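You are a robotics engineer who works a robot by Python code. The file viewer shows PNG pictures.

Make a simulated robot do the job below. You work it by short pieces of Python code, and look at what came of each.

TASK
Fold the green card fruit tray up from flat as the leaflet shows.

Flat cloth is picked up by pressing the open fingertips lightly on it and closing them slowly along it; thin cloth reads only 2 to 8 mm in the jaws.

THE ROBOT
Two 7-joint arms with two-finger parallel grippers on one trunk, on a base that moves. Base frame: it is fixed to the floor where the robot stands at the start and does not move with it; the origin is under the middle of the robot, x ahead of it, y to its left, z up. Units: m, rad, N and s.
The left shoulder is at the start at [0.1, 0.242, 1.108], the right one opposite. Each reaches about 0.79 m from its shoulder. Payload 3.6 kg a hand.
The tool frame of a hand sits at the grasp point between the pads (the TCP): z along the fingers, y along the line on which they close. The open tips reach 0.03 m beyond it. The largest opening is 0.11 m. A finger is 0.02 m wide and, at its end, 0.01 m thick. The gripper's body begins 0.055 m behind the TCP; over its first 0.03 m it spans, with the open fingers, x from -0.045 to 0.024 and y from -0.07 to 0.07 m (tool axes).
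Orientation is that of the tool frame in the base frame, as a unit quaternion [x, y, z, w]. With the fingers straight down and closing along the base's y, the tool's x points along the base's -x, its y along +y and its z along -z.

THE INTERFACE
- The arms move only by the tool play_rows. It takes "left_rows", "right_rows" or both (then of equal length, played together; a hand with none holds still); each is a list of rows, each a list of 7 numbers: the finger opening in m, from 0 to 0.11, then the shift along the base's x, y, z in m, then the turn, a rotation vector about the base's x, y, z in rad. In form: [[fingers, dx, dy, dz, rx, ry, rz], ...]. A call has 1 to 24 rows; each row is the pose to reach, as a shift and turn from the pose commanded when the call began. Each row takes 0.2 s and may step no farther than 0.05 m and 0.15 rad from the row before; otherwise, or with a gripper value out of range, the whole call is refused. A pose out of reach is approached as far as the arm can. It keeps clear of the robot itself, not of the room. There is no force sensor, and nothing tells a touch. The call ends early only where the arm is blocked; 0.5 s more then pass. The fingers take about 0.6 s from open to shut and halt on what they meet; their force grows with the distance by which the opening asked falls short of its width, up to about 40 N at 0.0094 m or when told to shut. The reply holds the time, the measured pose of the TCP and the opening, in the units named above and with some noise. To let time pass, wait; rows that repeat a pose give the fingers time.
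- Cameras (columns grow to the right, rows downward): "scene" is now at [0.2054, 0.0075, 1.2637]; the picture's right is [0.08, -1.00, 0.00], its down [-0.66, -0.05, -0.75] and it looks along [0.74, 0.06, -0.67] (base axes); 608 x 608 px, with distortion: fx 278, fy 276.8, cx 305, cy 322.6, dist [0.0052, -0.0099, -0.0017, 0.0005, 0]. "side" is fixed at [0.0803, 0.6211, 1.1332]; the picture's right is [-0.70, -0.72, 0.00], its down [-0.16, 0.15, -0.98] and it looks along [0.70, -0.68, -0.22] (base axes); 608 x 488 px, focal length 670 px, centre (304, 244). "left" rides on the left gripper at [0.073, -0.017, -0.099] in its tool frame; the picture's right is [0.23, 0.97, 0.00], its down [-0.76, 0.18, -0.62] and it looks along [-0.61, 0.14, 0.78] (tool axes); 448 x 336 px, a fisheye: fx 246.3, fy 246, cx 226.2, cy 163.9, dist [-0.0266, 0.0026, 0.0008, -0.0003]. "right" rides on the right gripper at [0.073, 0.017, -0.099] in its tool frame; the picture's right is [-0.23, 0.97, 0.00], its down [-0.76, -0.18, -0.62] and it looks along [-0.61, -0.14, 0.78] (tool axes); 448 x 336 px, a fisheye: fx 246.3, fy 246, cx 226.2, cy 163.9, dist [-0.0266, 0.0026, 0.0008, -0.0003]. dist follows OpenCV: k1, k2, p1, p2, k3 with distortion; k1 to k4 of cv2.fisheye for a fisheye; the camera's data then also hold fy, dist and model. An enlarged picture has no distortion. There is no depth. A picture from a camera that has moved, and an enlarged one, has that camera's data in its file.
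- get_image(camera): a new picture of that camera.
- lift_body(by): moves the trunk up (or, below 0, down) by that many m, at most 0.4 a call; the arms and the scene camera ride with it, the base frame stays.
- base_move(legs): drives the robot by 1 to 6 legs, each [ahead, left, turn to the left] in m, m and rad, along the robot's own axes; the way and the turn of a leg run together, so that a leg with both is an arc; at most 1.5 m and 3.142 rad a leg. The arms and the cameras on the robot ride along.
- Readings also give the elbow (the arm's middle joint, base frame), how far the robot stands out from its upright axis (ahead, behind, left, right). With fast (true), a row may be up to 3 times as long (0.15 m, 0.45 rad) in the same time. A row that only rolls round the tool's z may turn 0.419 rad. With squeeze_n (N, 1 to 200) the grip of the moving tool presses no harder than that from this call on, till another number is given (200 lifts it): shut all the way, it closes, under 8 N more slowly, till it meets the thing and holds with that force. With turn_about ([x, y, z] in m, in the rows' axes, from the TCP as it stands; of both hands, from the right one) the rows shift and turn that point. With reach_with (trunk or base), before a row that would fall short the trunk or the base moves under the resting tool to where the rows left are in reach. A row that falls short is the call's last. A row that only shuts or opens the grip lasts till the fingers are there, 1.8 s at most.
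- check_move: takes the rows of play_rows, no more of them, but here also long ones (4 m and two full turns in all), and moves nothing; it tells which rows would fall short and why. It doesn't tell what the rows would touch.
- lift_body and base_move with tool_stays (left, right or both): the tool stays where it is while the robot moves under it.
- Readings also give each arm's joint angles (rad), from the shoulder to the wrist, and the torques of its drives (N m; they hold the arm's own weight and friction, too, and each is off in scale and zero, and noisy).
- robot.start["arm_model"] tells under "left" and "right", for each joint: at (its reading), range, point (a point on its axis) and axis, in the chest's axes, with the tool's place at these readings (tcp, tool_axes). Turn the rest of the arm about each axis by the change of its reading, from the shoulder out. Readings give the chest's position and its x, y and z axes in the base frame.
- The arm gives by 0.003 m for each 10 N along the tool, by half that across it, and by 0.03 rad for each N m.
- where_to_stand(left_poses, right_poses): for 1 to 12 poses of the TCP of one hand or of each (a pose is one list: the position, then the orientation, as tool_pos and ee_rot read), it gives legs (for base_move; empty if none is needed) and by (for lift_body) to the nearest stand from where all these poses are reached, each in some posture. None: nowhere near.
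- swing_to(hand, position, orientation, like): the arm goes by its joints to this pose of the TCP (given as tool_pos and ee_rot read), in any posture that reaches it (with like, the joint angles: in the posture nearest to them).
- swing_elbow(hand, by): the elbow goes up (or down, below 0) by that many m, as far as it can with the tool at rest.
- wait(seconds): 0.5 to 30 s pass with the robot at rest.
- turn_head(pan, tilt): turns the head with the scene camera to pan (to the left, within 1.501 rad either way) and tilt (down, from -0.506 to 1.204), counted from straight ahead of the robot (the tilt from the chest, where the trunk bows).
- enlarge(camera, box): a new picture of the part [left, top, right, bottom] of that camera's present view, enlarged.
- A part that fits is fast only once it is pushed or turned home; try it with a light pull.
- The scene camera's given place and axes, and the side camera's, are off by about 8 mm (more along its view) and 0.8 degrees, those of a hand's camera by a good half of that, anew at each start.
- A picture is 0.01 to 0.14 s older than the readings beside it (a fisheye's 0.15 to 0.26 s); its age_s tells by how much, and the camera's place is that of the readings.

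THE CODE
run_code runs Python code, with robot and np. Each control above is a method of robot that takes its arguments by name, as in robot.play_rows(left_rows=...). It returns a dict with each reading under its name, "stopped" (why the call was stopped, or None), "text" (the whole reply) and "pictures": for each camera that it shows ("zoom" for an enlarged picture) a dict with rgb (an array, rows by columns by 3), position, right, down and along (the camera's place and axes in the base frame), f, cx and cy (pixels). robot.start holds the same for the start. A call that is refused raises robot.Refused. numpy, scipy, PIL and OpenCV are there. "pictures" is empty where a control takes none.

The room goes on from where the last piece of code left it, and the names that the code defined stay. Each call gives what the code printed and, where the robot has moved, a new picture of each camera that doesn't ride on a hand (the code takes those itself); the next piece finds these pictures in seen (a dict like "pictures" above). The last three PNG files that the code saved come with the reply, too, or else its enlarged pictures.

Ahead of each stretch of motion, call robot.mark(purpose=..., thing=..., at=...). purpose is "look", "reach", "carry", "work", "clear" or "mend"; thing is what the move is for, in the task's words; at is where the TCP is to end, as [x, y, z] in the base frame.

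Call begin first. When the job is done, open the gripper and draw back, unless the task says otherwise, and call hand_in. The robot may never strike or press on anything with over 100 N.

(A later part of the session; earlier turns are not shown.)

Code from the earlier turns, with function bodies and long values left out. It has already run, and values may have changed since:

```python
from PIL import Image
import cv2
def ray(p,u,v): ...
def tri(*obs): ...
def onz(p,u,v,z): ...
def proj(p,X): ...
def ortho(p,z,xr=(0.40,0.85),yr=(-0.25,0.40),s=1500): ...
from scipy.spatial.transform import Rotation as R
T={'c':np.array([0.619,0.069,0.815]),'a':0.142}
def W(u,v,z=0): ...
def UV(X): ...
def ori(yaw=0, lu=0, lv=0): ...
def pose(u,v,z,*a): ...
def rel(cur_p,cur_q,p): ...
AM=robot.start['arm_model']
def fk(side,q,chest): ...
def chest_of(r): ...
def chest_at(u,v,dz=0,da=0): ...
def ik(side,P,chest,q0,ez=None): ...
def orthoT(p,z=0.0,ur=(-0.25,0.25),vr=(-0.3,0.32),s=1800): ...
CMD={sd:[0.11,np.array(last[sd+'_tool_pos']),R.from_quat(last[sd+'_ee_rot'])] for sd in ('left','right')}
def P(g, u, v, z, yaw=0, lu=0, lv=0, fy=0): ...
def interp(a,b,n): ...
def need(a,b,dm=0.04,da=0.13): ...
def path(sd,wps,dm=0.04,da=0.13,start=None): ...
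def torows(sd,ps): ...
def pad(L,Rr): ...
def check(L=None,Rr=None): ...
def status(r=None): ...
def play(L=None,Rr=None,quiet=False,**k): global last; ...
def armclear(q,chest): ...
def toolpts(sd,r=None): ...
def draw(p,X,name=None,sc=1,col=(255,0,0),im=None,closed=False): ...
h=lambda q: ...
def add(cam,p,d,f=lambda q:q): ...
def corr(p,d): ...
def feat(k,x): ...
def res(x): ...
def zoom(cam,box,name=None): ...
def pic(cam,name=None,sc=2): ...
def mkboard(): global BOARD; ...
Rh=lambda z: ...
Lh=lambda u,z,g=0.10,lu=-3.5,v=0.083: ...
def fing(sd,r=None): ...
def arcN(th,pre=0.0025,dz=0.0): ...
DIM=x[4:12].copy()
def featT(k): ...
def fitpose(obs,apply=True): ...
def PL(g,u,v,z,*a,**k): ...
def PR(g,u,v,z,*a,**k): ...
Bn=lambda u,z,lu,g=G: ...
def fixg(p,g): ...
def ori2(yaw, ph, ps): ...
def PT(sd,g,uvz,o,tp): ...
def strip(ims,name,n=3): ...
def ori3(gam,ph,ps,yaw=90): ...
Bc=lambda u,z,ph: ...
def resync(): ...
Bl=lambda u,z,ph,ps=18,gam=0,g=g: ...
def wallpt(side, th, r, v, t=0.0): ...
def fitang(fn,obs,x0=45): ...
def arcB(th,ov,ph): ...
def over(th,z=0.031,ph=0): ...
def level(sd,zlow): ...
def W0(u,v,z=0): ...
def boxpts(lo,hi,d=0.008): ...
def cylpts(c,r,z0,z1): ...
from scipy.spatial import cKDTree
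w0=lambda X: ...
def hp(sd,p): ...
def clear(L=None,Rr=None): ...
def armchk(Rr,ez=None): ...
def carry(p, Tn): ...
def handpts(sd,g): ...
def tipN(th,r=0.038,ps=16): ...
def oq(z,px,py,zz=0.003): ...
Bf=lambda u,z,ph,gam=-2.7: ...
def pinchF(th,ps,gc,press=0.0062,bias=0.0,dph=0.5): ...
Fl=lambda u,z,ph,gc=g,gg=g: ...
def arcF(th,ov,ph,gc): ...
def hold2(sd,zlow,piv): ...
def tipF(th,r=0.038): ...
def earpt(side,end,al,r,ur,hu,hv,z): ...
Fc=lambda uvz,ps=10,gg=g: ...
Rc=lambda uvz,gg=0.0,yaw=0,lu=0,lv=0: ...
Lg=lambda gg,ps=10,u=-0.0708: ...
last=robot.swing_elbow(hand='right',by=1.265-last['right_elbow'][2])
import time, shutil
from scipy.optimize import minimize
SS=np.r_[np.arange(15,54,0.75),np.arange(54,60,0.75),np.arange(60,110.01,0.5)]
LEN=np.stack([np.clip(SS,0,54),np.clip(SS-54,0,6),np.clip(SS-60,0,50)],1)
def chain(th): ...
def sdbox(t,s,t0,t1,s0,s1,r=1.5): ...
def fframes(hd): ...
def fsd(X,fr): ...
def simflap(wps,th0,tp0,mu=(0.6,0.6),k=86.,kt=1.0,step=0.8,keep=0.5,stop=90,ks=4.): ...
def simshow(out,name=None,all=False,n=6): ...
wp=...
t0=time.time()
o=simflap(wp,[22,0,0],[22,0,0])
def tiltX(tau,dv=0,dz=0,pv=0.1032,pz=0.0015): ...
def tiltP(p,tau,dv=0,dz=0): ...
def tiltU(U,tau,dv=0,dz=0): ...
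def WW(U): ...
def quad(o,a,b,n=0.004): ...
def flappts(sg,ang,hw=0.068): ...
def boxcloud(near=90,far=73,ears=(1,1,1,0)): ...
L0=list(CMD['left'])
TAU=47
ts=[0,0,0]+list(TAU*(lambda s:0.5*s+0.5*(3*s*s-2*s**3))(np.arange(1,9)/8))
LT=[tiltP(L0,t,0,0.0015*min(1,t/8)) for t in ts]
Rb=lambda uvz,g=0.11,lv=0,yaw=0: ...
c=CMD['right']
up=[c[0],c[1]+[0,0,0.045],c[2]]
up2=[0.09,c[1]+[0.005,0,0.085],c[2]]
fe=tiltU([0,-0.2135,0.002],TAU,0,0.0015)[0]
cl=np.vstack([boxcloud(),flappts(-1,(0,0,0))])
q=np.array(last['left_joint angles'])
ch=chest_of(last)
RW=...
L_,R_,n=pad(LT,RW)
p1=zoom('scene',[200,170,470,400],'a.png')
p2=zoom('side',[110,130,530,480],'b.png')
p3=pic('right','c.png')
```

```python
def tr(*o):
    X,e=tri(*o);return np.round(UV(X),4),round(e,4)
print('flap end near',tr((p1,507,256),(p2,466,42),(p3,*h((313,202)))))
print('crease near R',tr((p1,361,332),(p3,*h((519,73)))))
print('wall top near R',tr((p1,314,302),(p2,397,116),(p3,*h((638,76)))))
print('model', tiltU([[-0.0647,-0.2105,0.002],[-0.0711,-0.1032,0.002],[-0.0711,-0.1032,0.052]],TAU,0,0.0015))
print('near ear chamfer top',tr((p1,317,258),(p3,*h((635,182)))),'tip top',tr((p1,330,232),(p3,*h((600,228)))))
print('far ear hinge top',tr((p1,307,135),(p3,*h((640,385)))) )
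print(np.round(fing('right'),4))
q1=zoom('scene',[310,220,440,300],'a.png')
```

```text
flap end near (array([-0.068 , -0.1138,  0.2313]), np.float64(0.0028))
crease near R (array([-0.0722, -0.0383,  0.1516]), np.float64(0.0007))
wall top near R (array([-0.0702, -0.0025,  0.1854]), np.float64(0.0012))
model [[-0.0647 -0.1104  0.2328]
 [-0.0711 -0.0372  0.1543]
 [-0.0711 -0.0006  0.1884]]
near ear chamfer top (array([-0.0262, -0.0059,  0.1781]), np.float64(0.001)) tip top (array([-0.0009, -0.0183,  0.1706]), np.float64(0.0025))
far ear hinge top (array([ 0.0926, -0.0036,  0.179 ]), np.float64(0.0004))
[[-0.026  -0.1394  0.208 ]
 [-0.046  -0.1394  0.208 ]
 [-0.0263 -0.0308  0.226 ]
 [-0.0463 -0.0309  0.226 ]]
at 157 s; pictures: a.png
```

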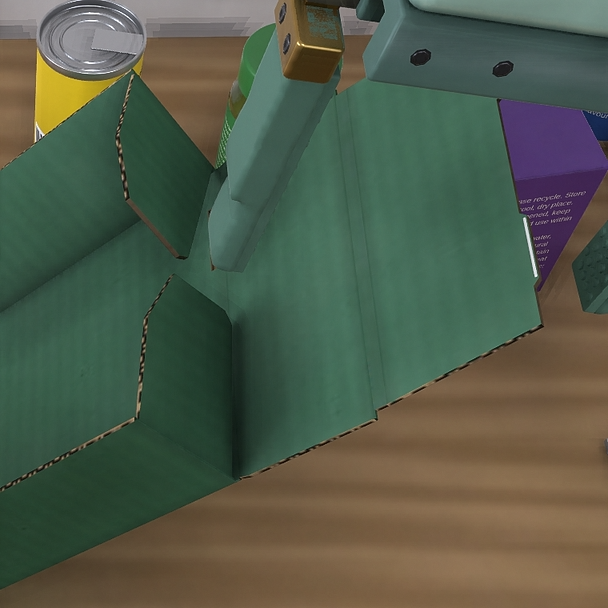

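```python
def relB(x,z,lam,g):  # sim hand state from finger B's pad tip corner
    l=np.radians(lam);return (x+g*np.cos(l),z+g*np.sin(l),lam,g)
def endpt(a): return chain(np.radians([a,0.51*a,0.455*a]))[0][-1]
N1=10;s=np.arange(1,N1+1)/N1;e=0.6*s+0.4*(3*s*s-2*s**3)
taus=TAU*(1-e);dvs=-0.04*e;aa=np.interp(s,[0,0.1,0.2,1],[0,-3,3,40]);lw=np.interp(s,[0,1],[10,8])
REL=[]
for tau,a,l,ss in zip(taus,aa,lw,s):
    lam=tau+l;E=endpt(a);d=np.interp(ss,[0,0.7,1],[24,24,34]);lr=np.radians(lam)
    B=E-d*np.array([-np.sin(lr),np.cos(lr)])-0.8*np.array([np.cos(lr),np.sin(lr)]);REL.append((B[0],B[1],lam,np.interp(ss,[0,0.6,1],[110,110,95])))
REL+=[(-36,37,5,75),(-20,33,2,55),(-8,33,0,38)]
taus=np.r_[taus,0,0,0];dvs=np.r_[dvs,[-0.04]*3]
for mu in (0.4,1.0):
    o=simflap([relB(-115,-30,57,110)]+[relB(*r) for r in REL]+[relB(-0.8,33,0,3.4)],[0,0,0],[0,0,0],mu=(mu,mu));simshow(o,'a.png',n=5)
LD=[];RD=[]
for (x,z,lam,g),tau,dv in zip(REL,taus,dvs):
    dz=0.0015*min(1,tau/8)
    LD.append(tiltP(L0,tau,dv,dz));RD.append(tiltP(Rb([-0.035,-0.1032+x/1000,z/1000],g/1000,-lam),tau,dv,dz))
print(np.round([UV(r[1]+r[2].apply([0,-r[0]/2,0.03])) for r in RD],3))
cb=boxcloud(90,65)
print([round(float(cKDTree(WW(tiltU(cb,t,dv))).query(hp('right',r))[0].min()),3) for r,t,dv in zip(RD,taus,dvs)])
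clear(LD,RD);check(LD,RD);armchk(RD)
print([round(float(np.linalg.norm(b[1]-a[1])),3) for a,b in zip([CMD['right']]+RD,RD)],[round(float((b[2]*a[2].inv()).magnitude()),3) for a,b in zip([CMD['left']]+LD,LD)])
```

```text
0 [-55, 62, 57, 110] a [0, 0, 0] sum 0 A 0.0N@0 B 0.0N@0
1 [-25, 67, 53, 110] a [0, 0, 0] sum 0 A 0.0N@0 B 0.0N@0
2 [-20, 77, 49, 110] a [3, 2, 1] sum 5 A 0.0N@0 B 0.0N@110
3 [-12, 81, 44, 110] a [8, 4, 4] sum 15 A 0.0N@0 B 0.1N@110
4 [-4, 84, 38, 110] a [12, 7, 6] sum 24 A 0.0N@0 B 0.1N@110
5 [6, 86, 32, 110] a [16, 9, 8] sum 33 A 0.0N@0 B 0.1N@110
6 [16, 86, 27, 110] a [21, 11, 10] sum 42 A 0.0N@0 B 0.2N@110
7 [23, 84, 21, 106] a [25, 14, 13] sum 51 A 0.0N@0 B 0.2N@110
8 [30, 79, 16, 102] a [27, 19, 17] sum 63 A 0.0N@0 B 0.3N@110
9 [37, 74, 12, 99] a [31, 22, 20] sum 72 A 0.0N@0 B 0.3N@110
10 [44, 70, 8, 95] a [36, 24, 22] sum 81 A 0.0N@0 B 0.4N@99
11 [39, 44, 5, 75] a [51, 19, 15] sum 85 A 0.0N@0 B 0.9N@66
12 [35, 35, 2, 55] a [69, 16, 11] sum 96 A 0.0N@0 B 1.0N@59
13 [30, 33, 0, 38] a [82, 13, 11] sum 106 A 0.0N@0 B 1.2N@54
14 [3, 33, 0, 3] a [90, 1, 1] sum 91 A 0.3N@109 B 2.3N@44
0 [-55, 62, 57, 110] a [0, 0, 0] sum 0 A 0.0N@0 B 0.0N@0
1 [-25, 67, 53, 110] a [0, 0, 0] sum 0 A 0.0N@0 B 0.0N@0
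2 [-20, 77, 49, 110] a [3, 2, 1] sum 5 A 0.0N@0 B 0.0N@110
3 [-12, 81, 44, 110] a [7, 4, 4] sum 15 A 0.0N@0 B 0.0N@110
4 [-4, 84, 38, 110] a [12, 6, 6] sum 24 A 0.0N@0 B 0.1N@110
5 [6, 86, 32, 110] a [17, 9, 8] sum 33 A 0.0N@0 B 0.1N@110
6 [16, 86, 27, 110] a [21, 11, 10] sum 42 A 0.0N@0 B 0.1N@110
7 [23, 84, 21, 106] a [26, 14, 12] sum 51 A 0.0N@0 B 0.2N@110
8 [30, 79, 16, 102] a [25, 21, 19] sum 64 A 0.0N@0 B 0.3N@110
9 [37, 74, 12, 99] a [26, 26, 25] sum 76 A 0.0N@0 B 0.4N@109
10 [44, 70, 8, 95] a [29, 33, 29] sum 91 A 0.0N@0 B 0.9N@85
11 [39, 44, 5, 75] a [14, 66, 57] sum 137 A 0.0N@0 B 1.9N@83
12 [35, 35, 2, 55] a [26, 88, 64] sum 177 A 0.0N@0 B 2.2N@81
13 [30, 33, 0, 38] a [29, 87, 67] sum 182 A 0.0N@0 B 1.8N@88
14 [3, 33, 0, 3] a [32, 86, 68] sum 186 A 0.0N@0 B 1.5N@93
[[-0.035 -0.131  0.191]
 [-0.035 -0.139  0.187]
 [-0.035 -0.151  0.175]
 [-0.035 -0.164  0.16 ]
 [-0.035 -0.176  0.143]
 [-0.035 -0.185  0.125]
 [-0.035 -0.193  0.108]
 [-0.035 -0.196  0.088]
 [-0.035 -0.197  0.071]
 [-0.035 -0.193  0.057]
 [-0.035 -0.179  0.037]
 [-0.035 -0.163  0.033]
 [-0.035 -0.151  0.033]]
[0.033, 0.036, 0.036, 0.036, 0.037, 0.04, 0.041, 0.039, 0.035, 0.032, 0.025, 0.022, 0.01]
clear: {'r-leaf': (0.007, 8), 'hands': (0.011, 12)}
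check: every row is in reach
forearm to leaflet [0.162 0.153 0.14  0.126 0.113 0.101 0.09  0.083 0.073 0.067 0.063 0.065
 0.067] q [ 1.51  0.72 -1.89  1.97 -2.29  1.46 -2.23]
[0.019, 0.009, 0.017, 0.02, 0.021, 0.021, 0.02, 0.021, 0.018, 0.014, 0.024, 0.01, 0.005] [0.058, 0.074, 0.086, 0.094, 0.098, 0.098, 0.094, 0.086, 0.074, 0.058, 0.0, 0.0, 0.0]
at 157 s; pictures: scene, side, a.png
```

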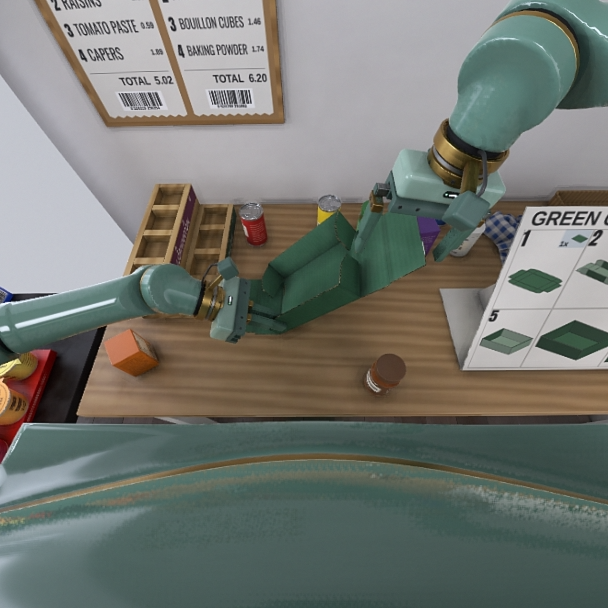

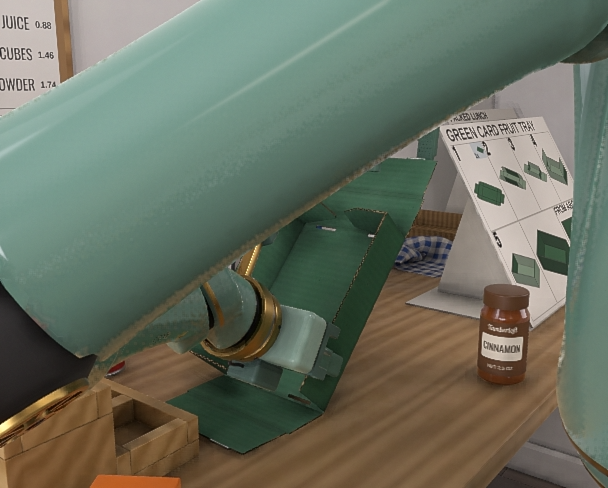

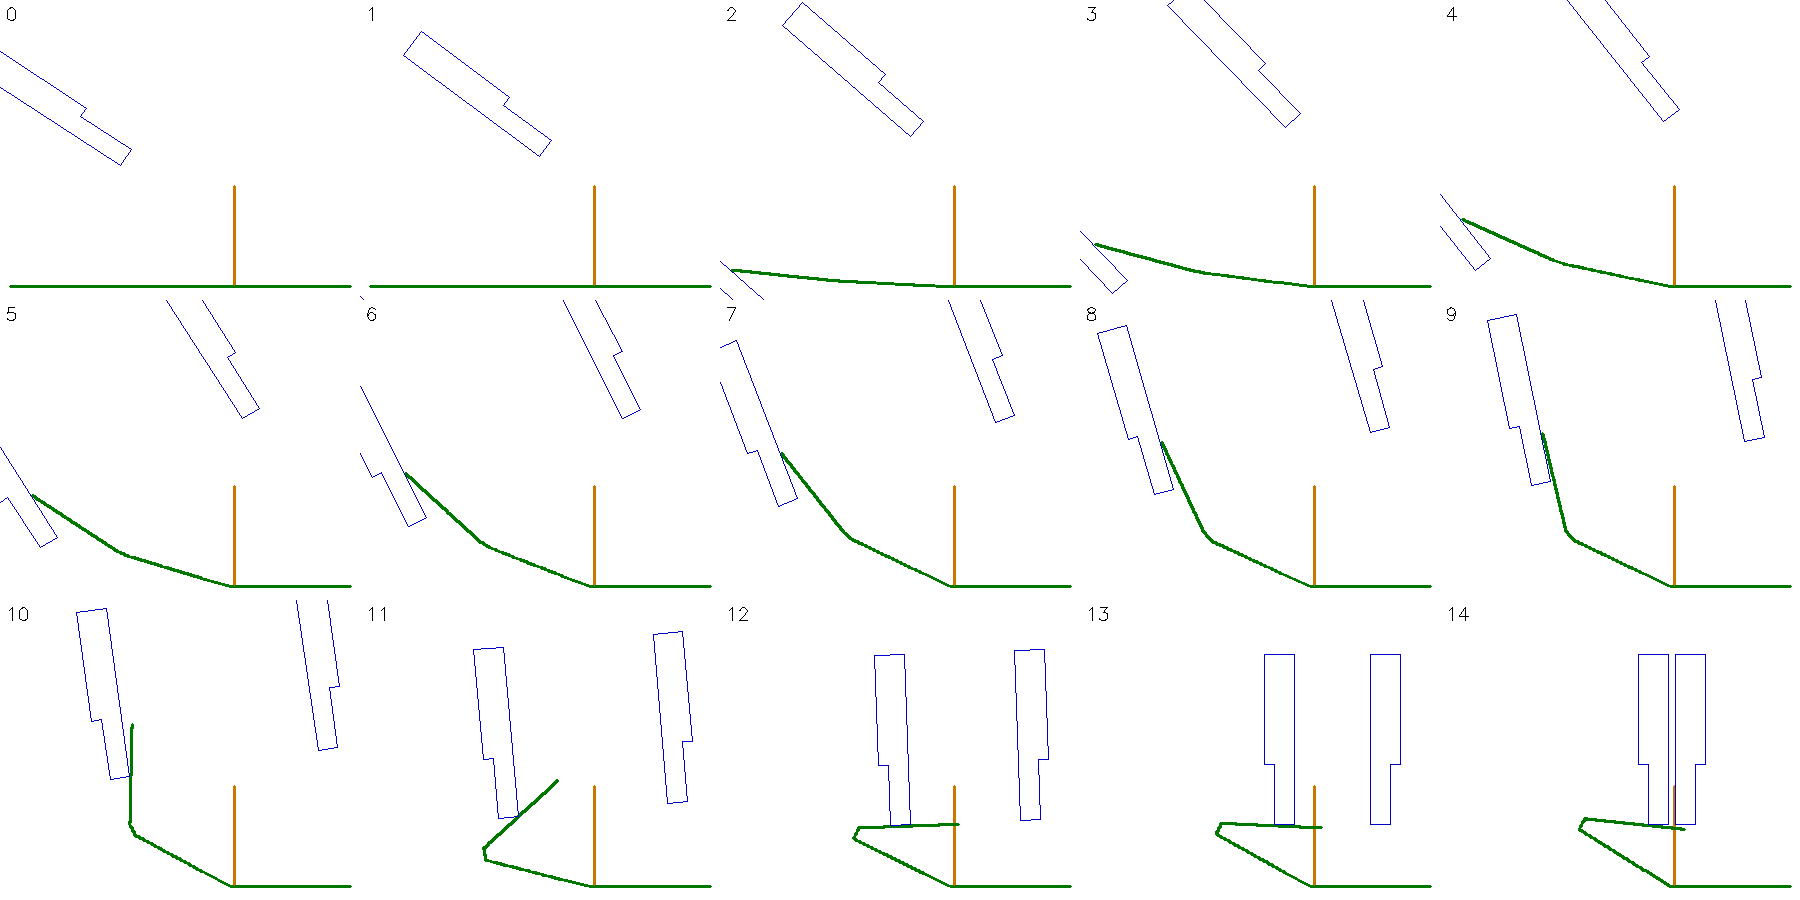

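```python
N1=11;s=np.arange(1,N1+1)/N1
taus=np.array([47,45,41,36,30,24,18,12,7,3,0,0.]);dvs=-0.035*np.array([0,0,0,0,.02,.08,.2,.38,.6,.82,.96,1])
lw=np.array([14,15,14,13,11,9,7,5,3,1.5,0,0.]);lam=taus+lw
REL=[]
for a,l in zip([-6,1,8,16,24],lam[:5]):
    E=endpt(a);lr=np.radians(l);B=E-64*np.array([-np.sin(lr),np.cos(lr)])-0.8*np.array([np.cos(lr),np.sin(lr)]);REL.append((B[0],B[1],l,110))
print(np.round(REL))
for a,r,l,g in zip([33,43,53,63,72,79,84],[50,46,42,38,35,33,32],lam[5:],[105,95,82,68,54,42,34]):
    a=np.radians(a);REL.append((-r*np.cos(a)-1.2*np.sin(a),1.8+r*np.sin(a)-1.2*np.cos(a),l,g))
for mu in (0.3,1.3):
    o=simflap([relB(-100,-30,57,110)]+[relB(*r) for r in REL]+[relB(-0.8,33,0,3.4)],[0,0,0],[0,0,0],mu=(mu,mu));simshow(o,'a.png',n=5)
LD=[];RD=[]
for (x,z,l,g),tau,dv in zip(REL,taus,dvs):
    dz=0.0015*min(1,tau/8)
    LD.append(tiltP(L0,tau,dv,dz));RD.append(tiltP(Rb([-0.035,-0.1032+x/1000,z/1000],g/1000,-l),tau,dv,dz))
print(np.round([UV(r[1]+r[2].apply([0,-r[0]/2,0.03])) for r in RD],3))
print([round(float(cKDTree(WW(tiltU(cb,t,dv))).query(hp('right',r))[0].min()),3) for r,t,dv in zip(RD,taus,dvs)])
clear(LD,RD);check(LD,RD);armchk(RD)
print([round(float(np.linalg.norm(b[1]-a[1])),3) for a,b in zip([CMD['right']]+RD,RD)],[round(float((b[2]*a[2].inv()).magnitude()),3) for a,b in zip([CMD['left']]+LD,LD)])
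```

```text
[[-53. -47.  61. 110.]
 [-55. -28.  60. 110.]
 [-56. -13.  55. 110.]
 [-52.   3.  49. 110.]
 [-47.  15.  41. 110.]]
0 [-40, 62, 57, 110] a [0, 0, 0] sum 0 A 0.0N@0 B 0.0N@0
1 [0, 49, 61, 110] a [0, 0, 0] sum 0 A 0.0N@0 B 0.0N@0
2 [0, 67, 60, 110] a [1, 1, 0] sum 1 A 0.0N@0 B 0.0N@110
3 [8, 77, 55, 110] a [8, 4, 4] sum 15 A 0.0N@0 B 0.1N@110
4 [20, 86, 49, 110] a [16, 8, 7] sum 31 A 0.0N@0 B 0.1N@110
5 [36, 87, 41, 110] a [24, 12, 11] sum 47 A 0.0N@0 B 0.2N@109
6 [45, 85, 33, 105] a [36, 12, 10] sum 57 A 0.0N@0 B 0.4N@75
7 [52, 72, 25, 95] a [47, 11, 7] sum 65 A 0.0N@0 B 0.6N@63
8 [52, 59, 17, 82] a [58, 10, 6] sum 73 A 0.0N@0 B 0.8N@60
9 [49, 47, 10, 68] a [68, 10, 6] sum 83 A 0.0N@0 B 0.9N@59
10 [42, 39, 4, 54] a [76, 9, 6] sum 91 A 0.0N@0 B 1.1N@57
11 [35, 34, 0, 42] a [83, 8, 6] sum 96 A 0.0N@0 B 1.2N@55
12 [29, 33, 0, 34] a [86, 7, 6] sum 98 A 0.0N@0 B 1.2N@54
13 [3, 33, 0, 3] a [90, 1, 1] sum 91 A 0.1N@109 B 1.9N@44
0 [-40, 62, 57, 110] a [0, 0, 0] sum 0 A 0.0N@0 B 0.0N@0
1 [0, 49, 61, 110] a [0, 0, 0] sum 0 A 0.0N@0 B 0.0N@0
2 [0, 67, 60, 110] a [1, 1, 0] sum 1 A 0.0N@0 B 0.0N@110
3 [8, 77, 55, 110] a [8, 4, 4] sum 15 A 0.0N@0 B 0.0N@110
4 [20, 86, 49, 110] a [16, 8, 7] sum 31 A 0.0N@0 B 0.1N@110
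5 [36, 87, 41, 110] a [24, 12, 10] sum 46 A 0.0N@0 B 0.2N@110
6 [45, 85, 33, 105] a [36, 12, 10] sum 57 A 0.0N@0 B 0.3N@83
7 [52, 72, 25, 95] a [47, 11, 7] sum 65 A 0.0N@0 B 0.9N@62
8 [52, 59, 17, 82] a [58, 11, 6] sum 74 A 0.0N@0 B 1.1N@60
9 [49, 47, 10, 68] a [68, 11, 5] sum 83 A 0.0N@0 B 1.2N@59
10 [42, 39, 4, 54] a [76, 9, 6] sum 90 A 0.0N@0 B 1.3N@57
11 [35, 34, 0, 42] a [83, 8, 6] sum 96 A 0.0N@0 B 1.3N@55
12 [29, 33, 0, 34] a [86, 7, 5] sum 98 A 0.0N@0 B 1.3N@54
13 [3, 33, 0, 3] a [90, 1, 1] sum 91 A 0.1N@109 B 1.9N@44
[[-0.035 -0.109  0.16 ]
 [-0.035 -0.103  0.167]
 [-0.035 -0.104  0.164]
 [-0.035 -0.105  0.156]
 [-0.035 -0.11   0.141]
 [-0.035 -0.116  0.129]
 [-0.035 -0.123  0.107]
 [-0.035 -0.131  0.084]
 [-0.035 -0.137  0.064]
 [-0.035 -0.142  0.047]
 [-0.035 -0.144  0.034]
 [-0.035 -0.143  0.033]]
[0.003, 0.018, 0.028, 0.041, 0.045, 0.043, 0.034, 0.027, 0.02, 0.014, 0.009, 0.006]
clear: {'l-rack': (0.035, 0), 'hands': (0.008, 10)}
check: every row is in reach
forearm to leaflet [0.156 0.162 0.159 0.153 0.142 0.132 0.114 0.097 0.084 0.074 0.069 0.068] q [ 1.52  0.7  -1.89  1.97 -2.29  1.46 -2.21]
[0.053, 0.01, 0.004, 0.009, 0.016, 0.017, 0.026, 0.028, 0.025, 0.021, 0.015, 0.003] [0.0, 0.035, 0.07, 0.087, 0.105, 0.105, 0.105, 0.105, 0.087, 0.07, 0.052, 0.0]
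at 157 s; pictures: scene, side, a.png
```

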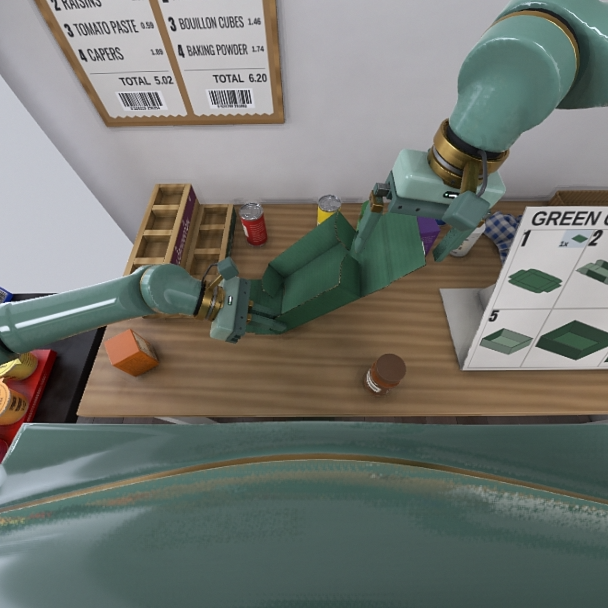

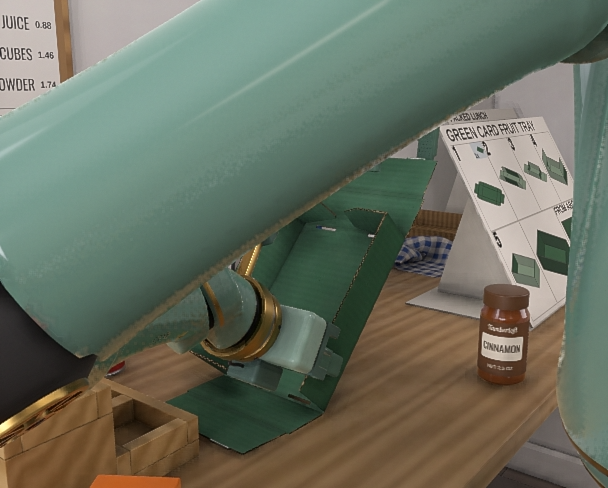

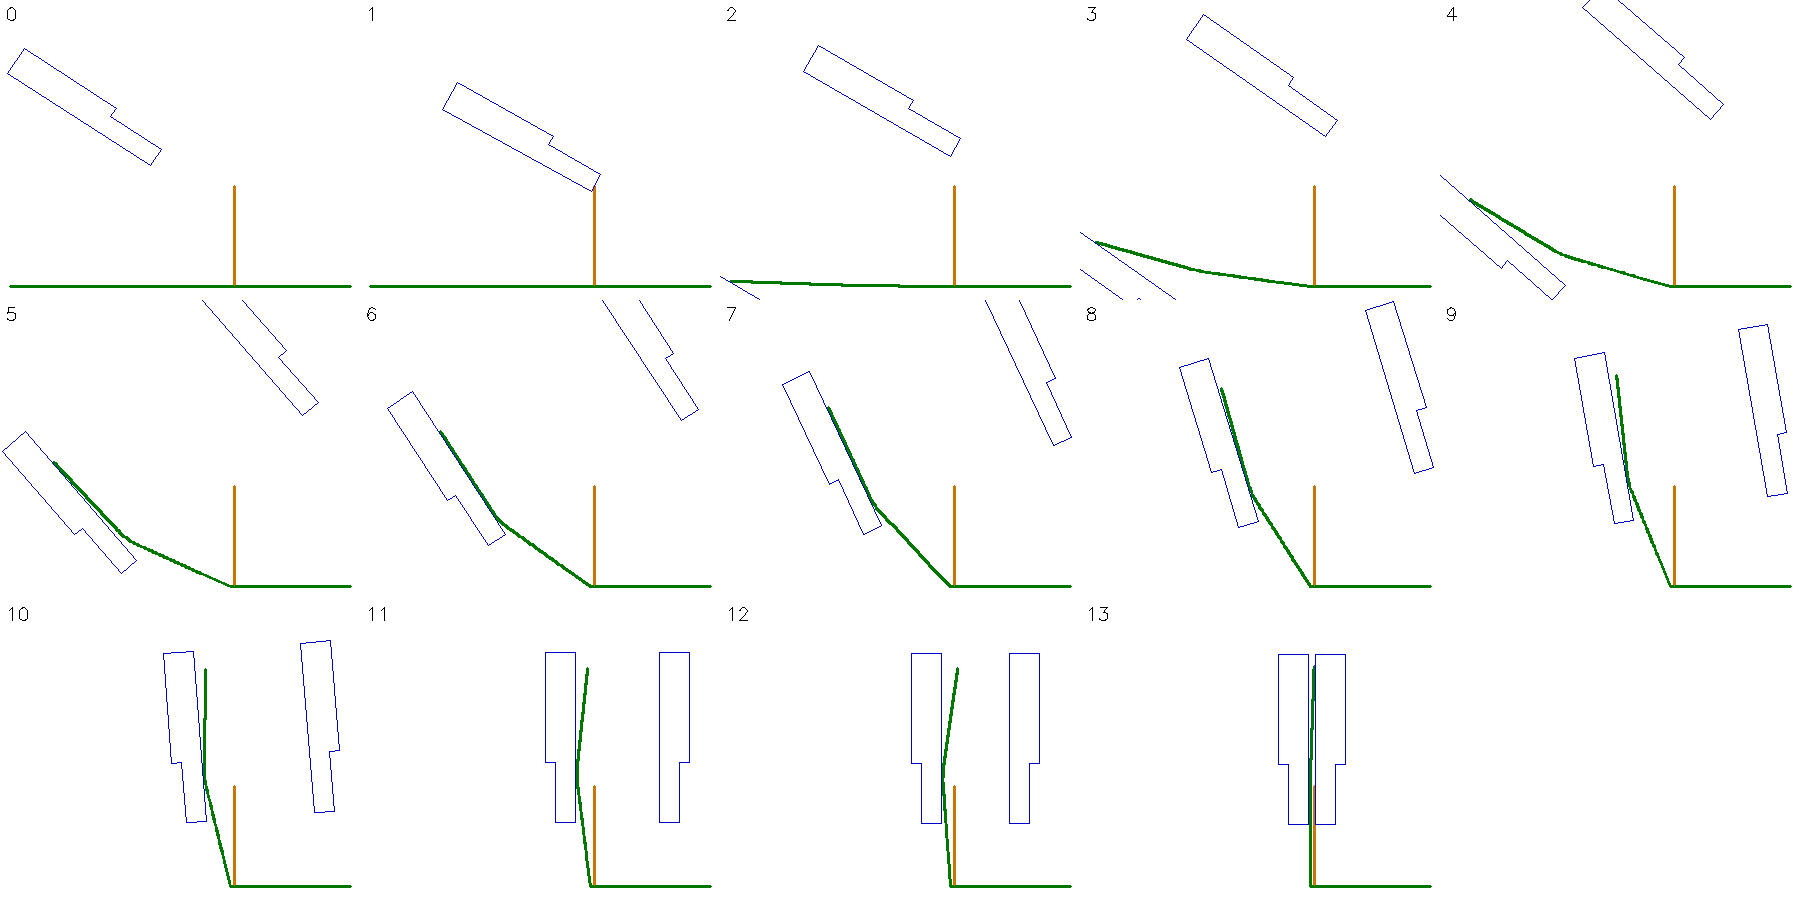

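```python
REL2=[r for r in REL[1:]];gs=[110,110,110,110,100,86,68,52,38,28,22]
REL2=[(r[0],r[1],r[2],g) for r,g in zip(REL2,gs)]
LD=[];RD=[]
for (x,z,l,g),tau,dv in zip(REL2,taus[1:],dvs[1:]):
    dz=0.0015*min(1,tau/8)
    LD.append(tiltP(L0,tau,dv,dz));RD.append(tiltP(Rb([-0.035,-0.1032+x/1000,z/1000],g/1000,-l),tau,dv,dz))
RD=[interp(CMD['right'],RD[0],2)[0]]+RD;LD=[list(CMD['left'])]+LD
print([round(float(cKDTree(WW(tiltU(cb,t,dv))).query(hp('right',r))[0].min()),3) for r,t,dv in zip(RD,taus,dvs)])
hh=[round(float(cKDTree(hp('left',l)).query(hp('right',r))[0].min()),3) for l,r in zip(LD,RD)];print(hh)
clear(LD,RD)
if min(hh)>0.012:
    robot.mark(purpose='work',thing='right end wall of the tray',at=[float(x) for x in RD[-1][1]])
    play(LD,RD)
    p1=zoom('scene',[200,190,470,400],'a.png')
    p2=zoom('side',[130,230,490,480],'b.png')
    p3=pic('right','c.png')
```

```text
[0.029, 0.018, 0.028, 0.041, 0.045, 0.041, 0.032, 0.026, 0.02, 0.014, 0.009, 0.006]
[0.147, 0.122, 0.109, 0.091, 0.074, 0.069, 0.059, 0.045, 0.034, 0.024, 0.015, 0.015]
clear: {'l-rack': (0.035, 0), 'hands': (0.015, 10)}
left tip [-0.0686  0.0285  0.0253] err mm [-1.5  1.2  1.3] rot [-0.002 -0.001  0.005] gap 0.0074 elb [-0.09  0.35  0.3 ] 
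   q [1.325, 0.304, -1.73, 1.84, -2.41, 1.471, -0.387] tq [13.6, -2.34, 5.99, 2.8, 0.0, -0.39, -0.06]
right tip [-0.0363 -0.1313  0.0341] err mm [-1.3  0.7  0.6] rot [-0.006 -0.     0.004] gap 0.0224 elb [-0.11 -0.37  0.41] 
   q [1.737, 0.635, -2.173, 1.984, -2.115, 1.223, -2.08] tq [12.58, 0.21, 6.78, 2.55, 0.03, 0.09, -0.11]
at 160 s; pictures: scene, side, a.png, b.png, c.png
```

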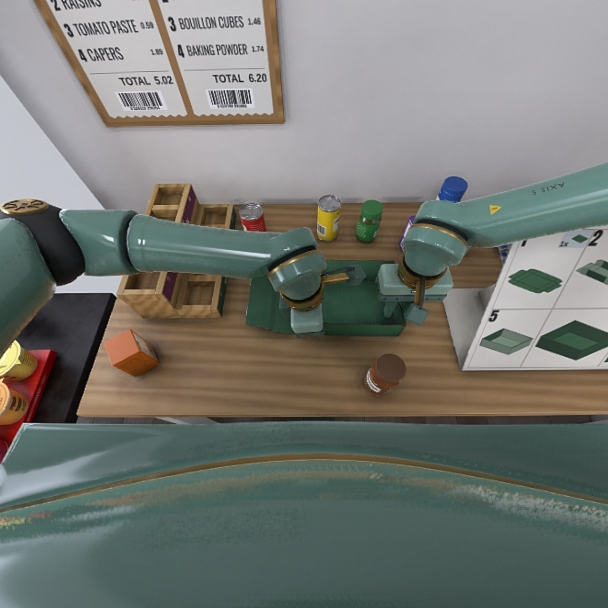

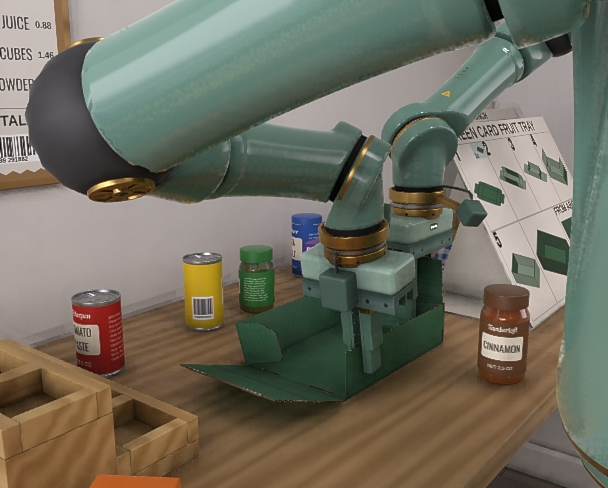

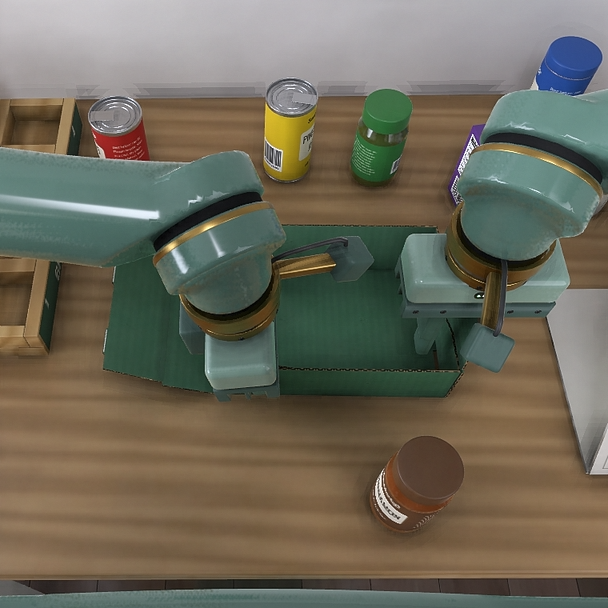

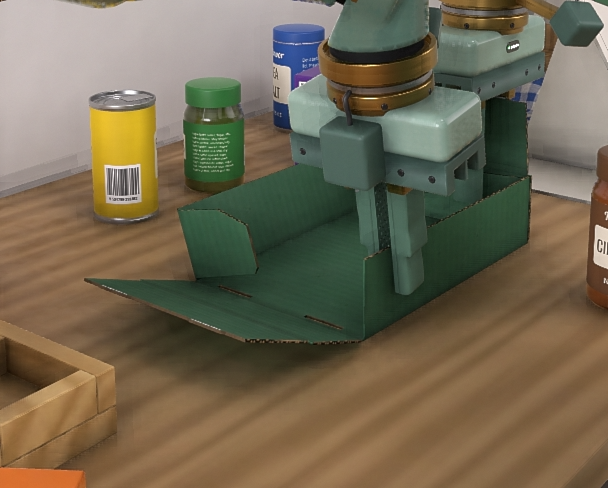

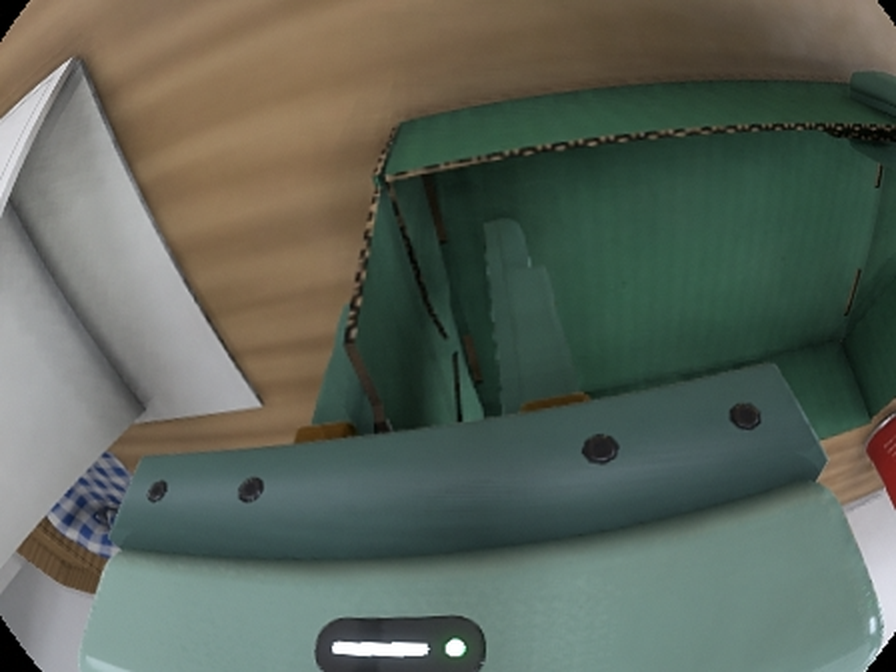

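```python
T['c']=W(0,-0.035,0);mkboard()
p1=zoom('scene',[235,250,425,350],'a.png')
p2=zoom('side',[165,280,455,420],'b.png')
Tp=[[-0.0711,-0.1032,0.002],[-0.0711,0.1032,0.002],[-0.0711,-0.1032,0.052],[-0.0711,0.1032,0.052],[0.0711,0.1032,0.002],[0.0372,0.1003,0.0025],[-0.0372,0.1003,0.0025],[0.0372,-0.1003,0.0025],[-0.0372,-0.1003,0.0025]]
for p,n,sc in ((p1,'a.png',2),(p2,'b.png',2),(p3,'c.png',2)):draw(p,WW(Tp),n,sc)
print(DIM)
```

```text
[0.0372 0.1003 0.0711 0.1032 0.121  0.1023 0.0647 0.2105]
at 160 s; pictures: a.png, b.png, c.png
```

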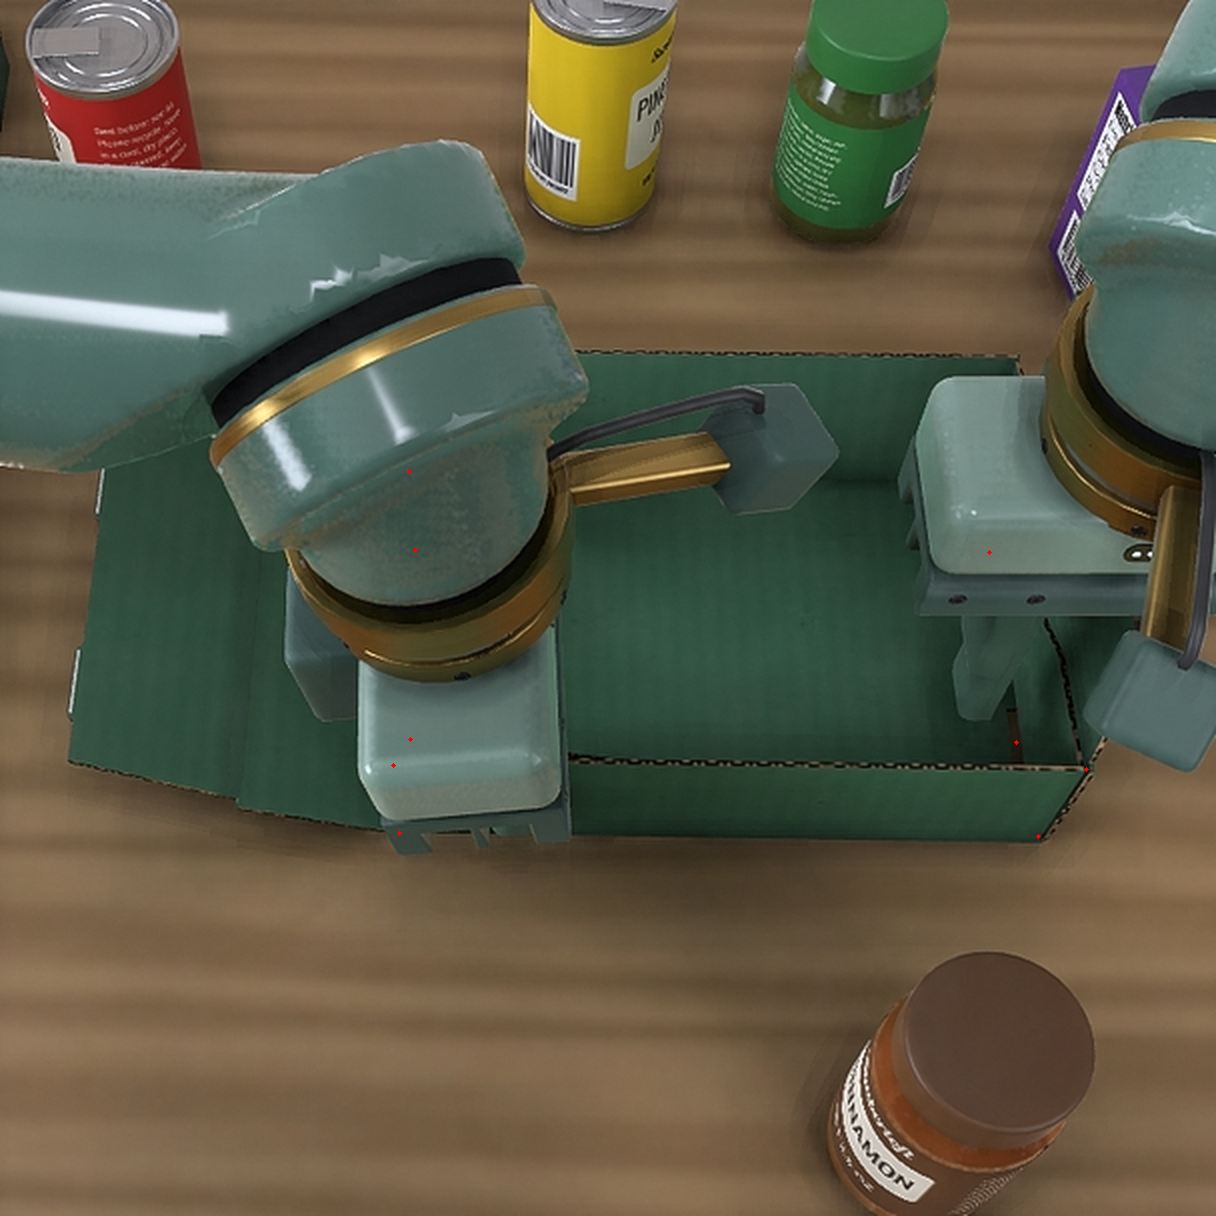

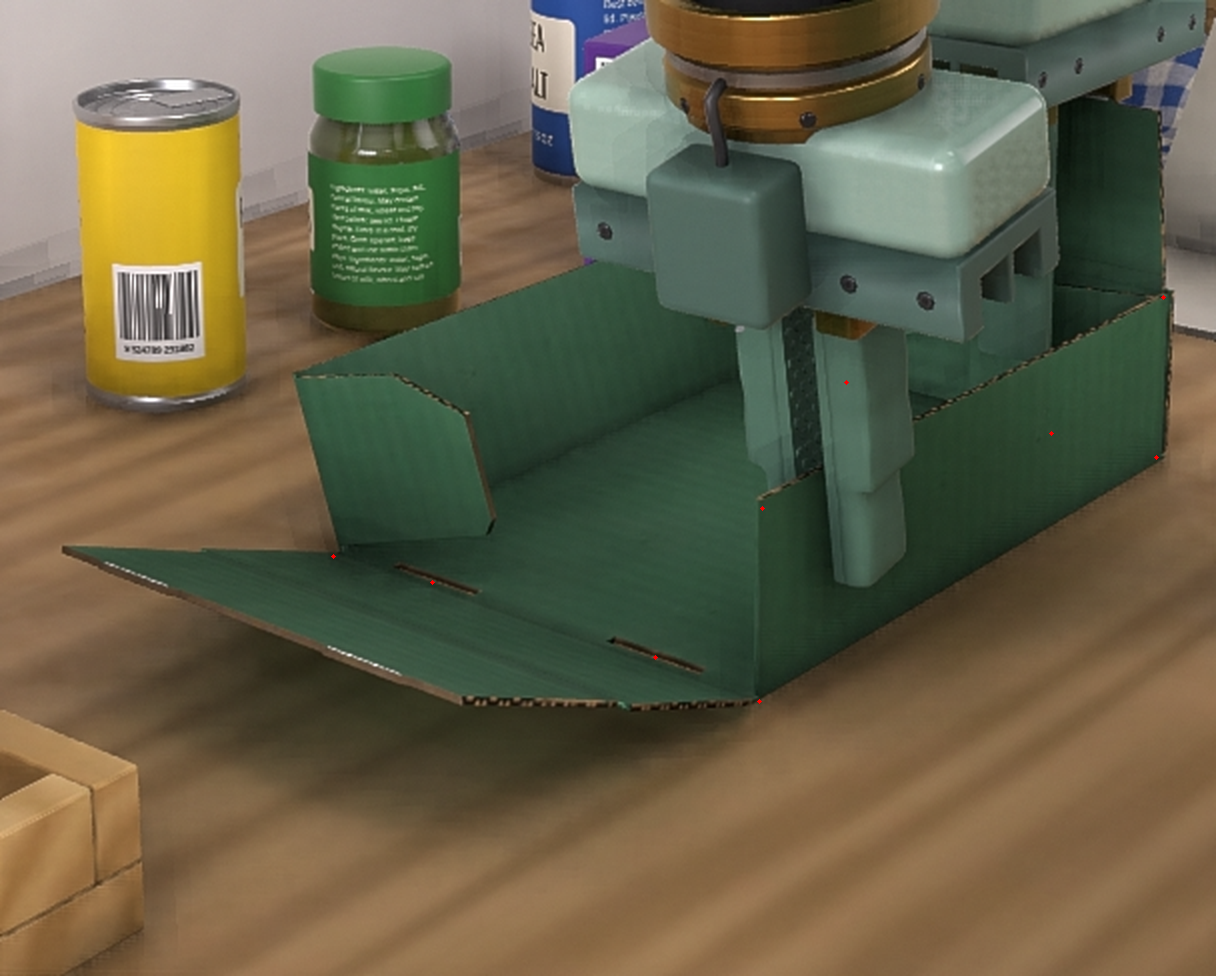

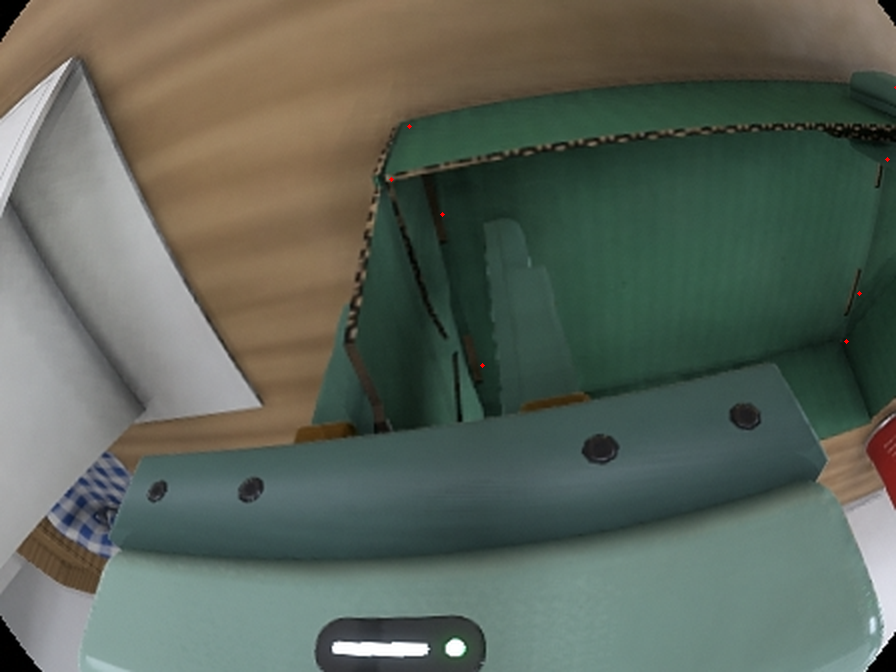

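```python
print('flap end near',tr((p1,*h((69,762))),(p2,*h((463,701)))))
print('flap end far (side ray at u=+.0647)')
def onu(p,q,u):
    o,d=ray(p,*q);a=UV(o);b=UV(o+d)-a;return np.round(a+b*(u-a[0])/b[0],4)
def onv(p,q,v):
    o,d=ray(p,*q);a=UV(o);b=UV(o+d)-a;return np.round(a+b*(v-a[1])/b[1],4)
print(onu(p2,h((63,548)),0.0647), 'notch',tr((p1,*h((237,806))),(p2,*h((625,707)))))
for n,q in dict(hingetop=(295,374),hingebot=(337,546),cham=(398,374),tiptop=(468,412),tipbot=(492,530),nearTop=(760,497),nearBot=(758,700)).items():print(n,onv(p2,h(q),0.1025))
def relA(x,z,lam,g):  # sim hand state from finger A's back (inner) tip corner
    l=np.radians(lam);return (x-10*np.cos(l),z-10*np.sin(l),lam,g)
W4=[(-112,20,15,0),(-95,24,17,0),(-82,42,22,0),(-66,57,27,0),(-52,62,30,0),(-44,52,30,0),(-37,38,30,0),(-27,33,28,0),(-14,38,26,0),(-1,41,25,0)]
for mu,kt,ex,ez in ((0.3,1,0,0),(1.2,1,0,0),(1.2,0.6,3,3),(1.0,1.6,-3,-3)):
    o=simflap([relA(x+ex,z+ez,l,g) for x,z,l,g in W4],[22,0,0],[22,0,0],mu=(mu,mu),kt=kt);print(mu,kt);simshow(o,'a.png' if kt==1 else 'b.png',n=5)
```

```text
flap end near (array([-0.064 ,  0.2041,  0.0384]), np.float64(0.0001))
flap end far (side ray at u=+.0647)
[0.0647 0.2032 0.0394] notch (array([-0.0695,  0.1541,  0.0194]), np.float64(0.0002))
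hingetop [0.0843 0.1025 0.0515]
hingebot [0.0699 0.1025 0.0051]
cham [0.0463 0.1025 0.0598]
tiptop [0.022  0.1025 0.0547]
tipbot [0.0142 0.1025 0.0241]
nearTop [-0.0702  0.1025  0.0543]
nearBot [-0.0704  0.1025  0.0018]
0.3 1
0 [-122, 17, 15, 0] a [22, 0, 0] sum 22 A 0.0N@0 B 0.0N@0
1 [-105, 21, 17, 0] a [23, 1, 1] sum 24 A 0.0N@110 B 0.0N@0
2 [-91, 38, 22, 0] a [29, 7, 6] sum 41 A 0.1N@110 B 0.0N@0
3 [-75, 52, 27, 0] a [34, 12, 11] sum 57 A 0.2N@110 B 0.0N@0
4 [-61, 57, 30, 0] a [41, 15, 13] sum 69 A 0.4N@82 B 0.0N@0
5 [-53, 47, 30, 0] a [45, 14, 10] sum 69 A 0.6N@69 B 0.0N@0
6 [-46, 33, 30, 0] a [46, 14, 12] sum 71 A 0.6N@72 B 0.0N@0
7 [-36, 28, 28, 0] a [53, 15, 12] sum 80 A 0.7N@71 B 0.0N@0
8 [-23, 34, 26, 0] a [70, 8, 6] sum 83 A 1.3N@40 B 0.0N@0
9 [-10, 37, 25, 0] a [89, 8, 6] sum 102 A 1.7N@40 B 0.0N@0
1.2 1
0 [-122, 17, 15, 0] a [22, 0, 0] sum 22 A 0.0N@0 B 0.0N@0
1 [-105, 21, 17, 0] a [23, 1, 1] sum 24 A 0.0N@110 B 0.0N@0
2 [-91, 38, 22, 0] a [29, 7, 6] sum 41 A 0.1N@110 B 0.0N@0
3 [-75, 52, 27, 0] a [34, 12, 11] sum 56 A 0.1N@110 B 0.0N@0
4 [-61, 57, 30, 0] a [36, 22, 19] sum 77 A 0.6N@84 B 0.0N@0
5 [-53, 47, 30, 0] a [25, 44, 40] sum 108 A 1.3N@82 B 0.0N@0
6 [-46, 33, 30, 0] a [15, 64, 57] sum 136 A 2.0N@81 B 0.0N@0
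7 [-36, 28, 28, 0] a [18, 108, 46] sum 171 A 0.0N@0 B 6.4N@64
8 [-23, 34, 26, 0] a [25, 99, 57] sum 181 A 0.0N@0 B 3.0N@74
9 [-10, 37, 25, 0] a [34, 96, 60] sum 190 A 0.0N@0 B 2.0N@82
1.2 0.6
0 [-119, 20, 15, 0] a [22, 0, 0] sum 22 A 0.0N@0 B 0.0N@0
1 [-102, 24, 17, 0] a [23, 4, 3] sum 30 A 0.3N@110 B 0.0N@0
2 [-88, 41, 22, 0] a [28, 10, 9] sum 46 A 0.1N@110 B 0.0N@0
3 [-72, 55, 27, 0] a [33, 16, 14] sum 62 A 0.1N@109 B 0.0N@0
4 [-58, 60, 30, 0] a [35, 28, 24] sum 86 A 0.4N@87 B 0.0N@0
5 [-50, 50, 30, 0] a [25, 46, 42] sum 112 A 0.7N@86 B 0.0N@0
6 [-43, 36, 30, 0] a [16, 63, 58] sum 136 A 1.0N@85 B 0.0N@0
7 [-33, 31, 28, 0] a [20, 97, 54] sum 170 A 0.0N@0 B 3.0N@67
8 [-20, 37, 26, 0] a [29, 95, 59] sum 182 A 0.0N@0 B 1.6N@75
9 [-7, 40, 25, 0] a [36, 91, 60] sum 187 A 0.0N@0 B 1.1N@84
1.0 1.6
0 [-125, 14, 15, 0] a [22, 0, 0] sum 22 A 0.0N@0 B 0.0N@0
1 [-108, 18, 17, 0] a [22, 0, 0] sum 22 A 0.0N@0 B 0.0N@0
2 [-94, 35, 22, 0] a [28, 4, 4] sum 36 A 0.1N@110 B 0.0N@0
3 [-78, 49, 27, 0] a [35, 9, 8] sum 51 A 0.2N@110 B 0.0N@0
4 [-64, 54, 30, 0] a [39, 13, 11] sum 63 A 2.1N@95 B 0.0N@0
5 [-56, 44, 30, 0] a [41, 16, 12] sum 69 A 0.8N@71 B 0.0N@0
6 [-49, 30, 30, 0] a [42, 17, 14] sum 71 A 0.6N@77 B 0.0N@0
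7 [-39, 25, 28, 0] a [49, 18, 14] sum 81 A 1.0N@72 B 0.0N@0
8 [-26, 31, 26, 0] a [64, 12, 10] sum 85 A 1.2N@47 B 0.0N@0
9 [-13, 34, 25, 0] a [84, 11, 9] sum 103 A 1.7N@37 B 0.0N@0
at 160 s; pictures: a.png, b.png
```

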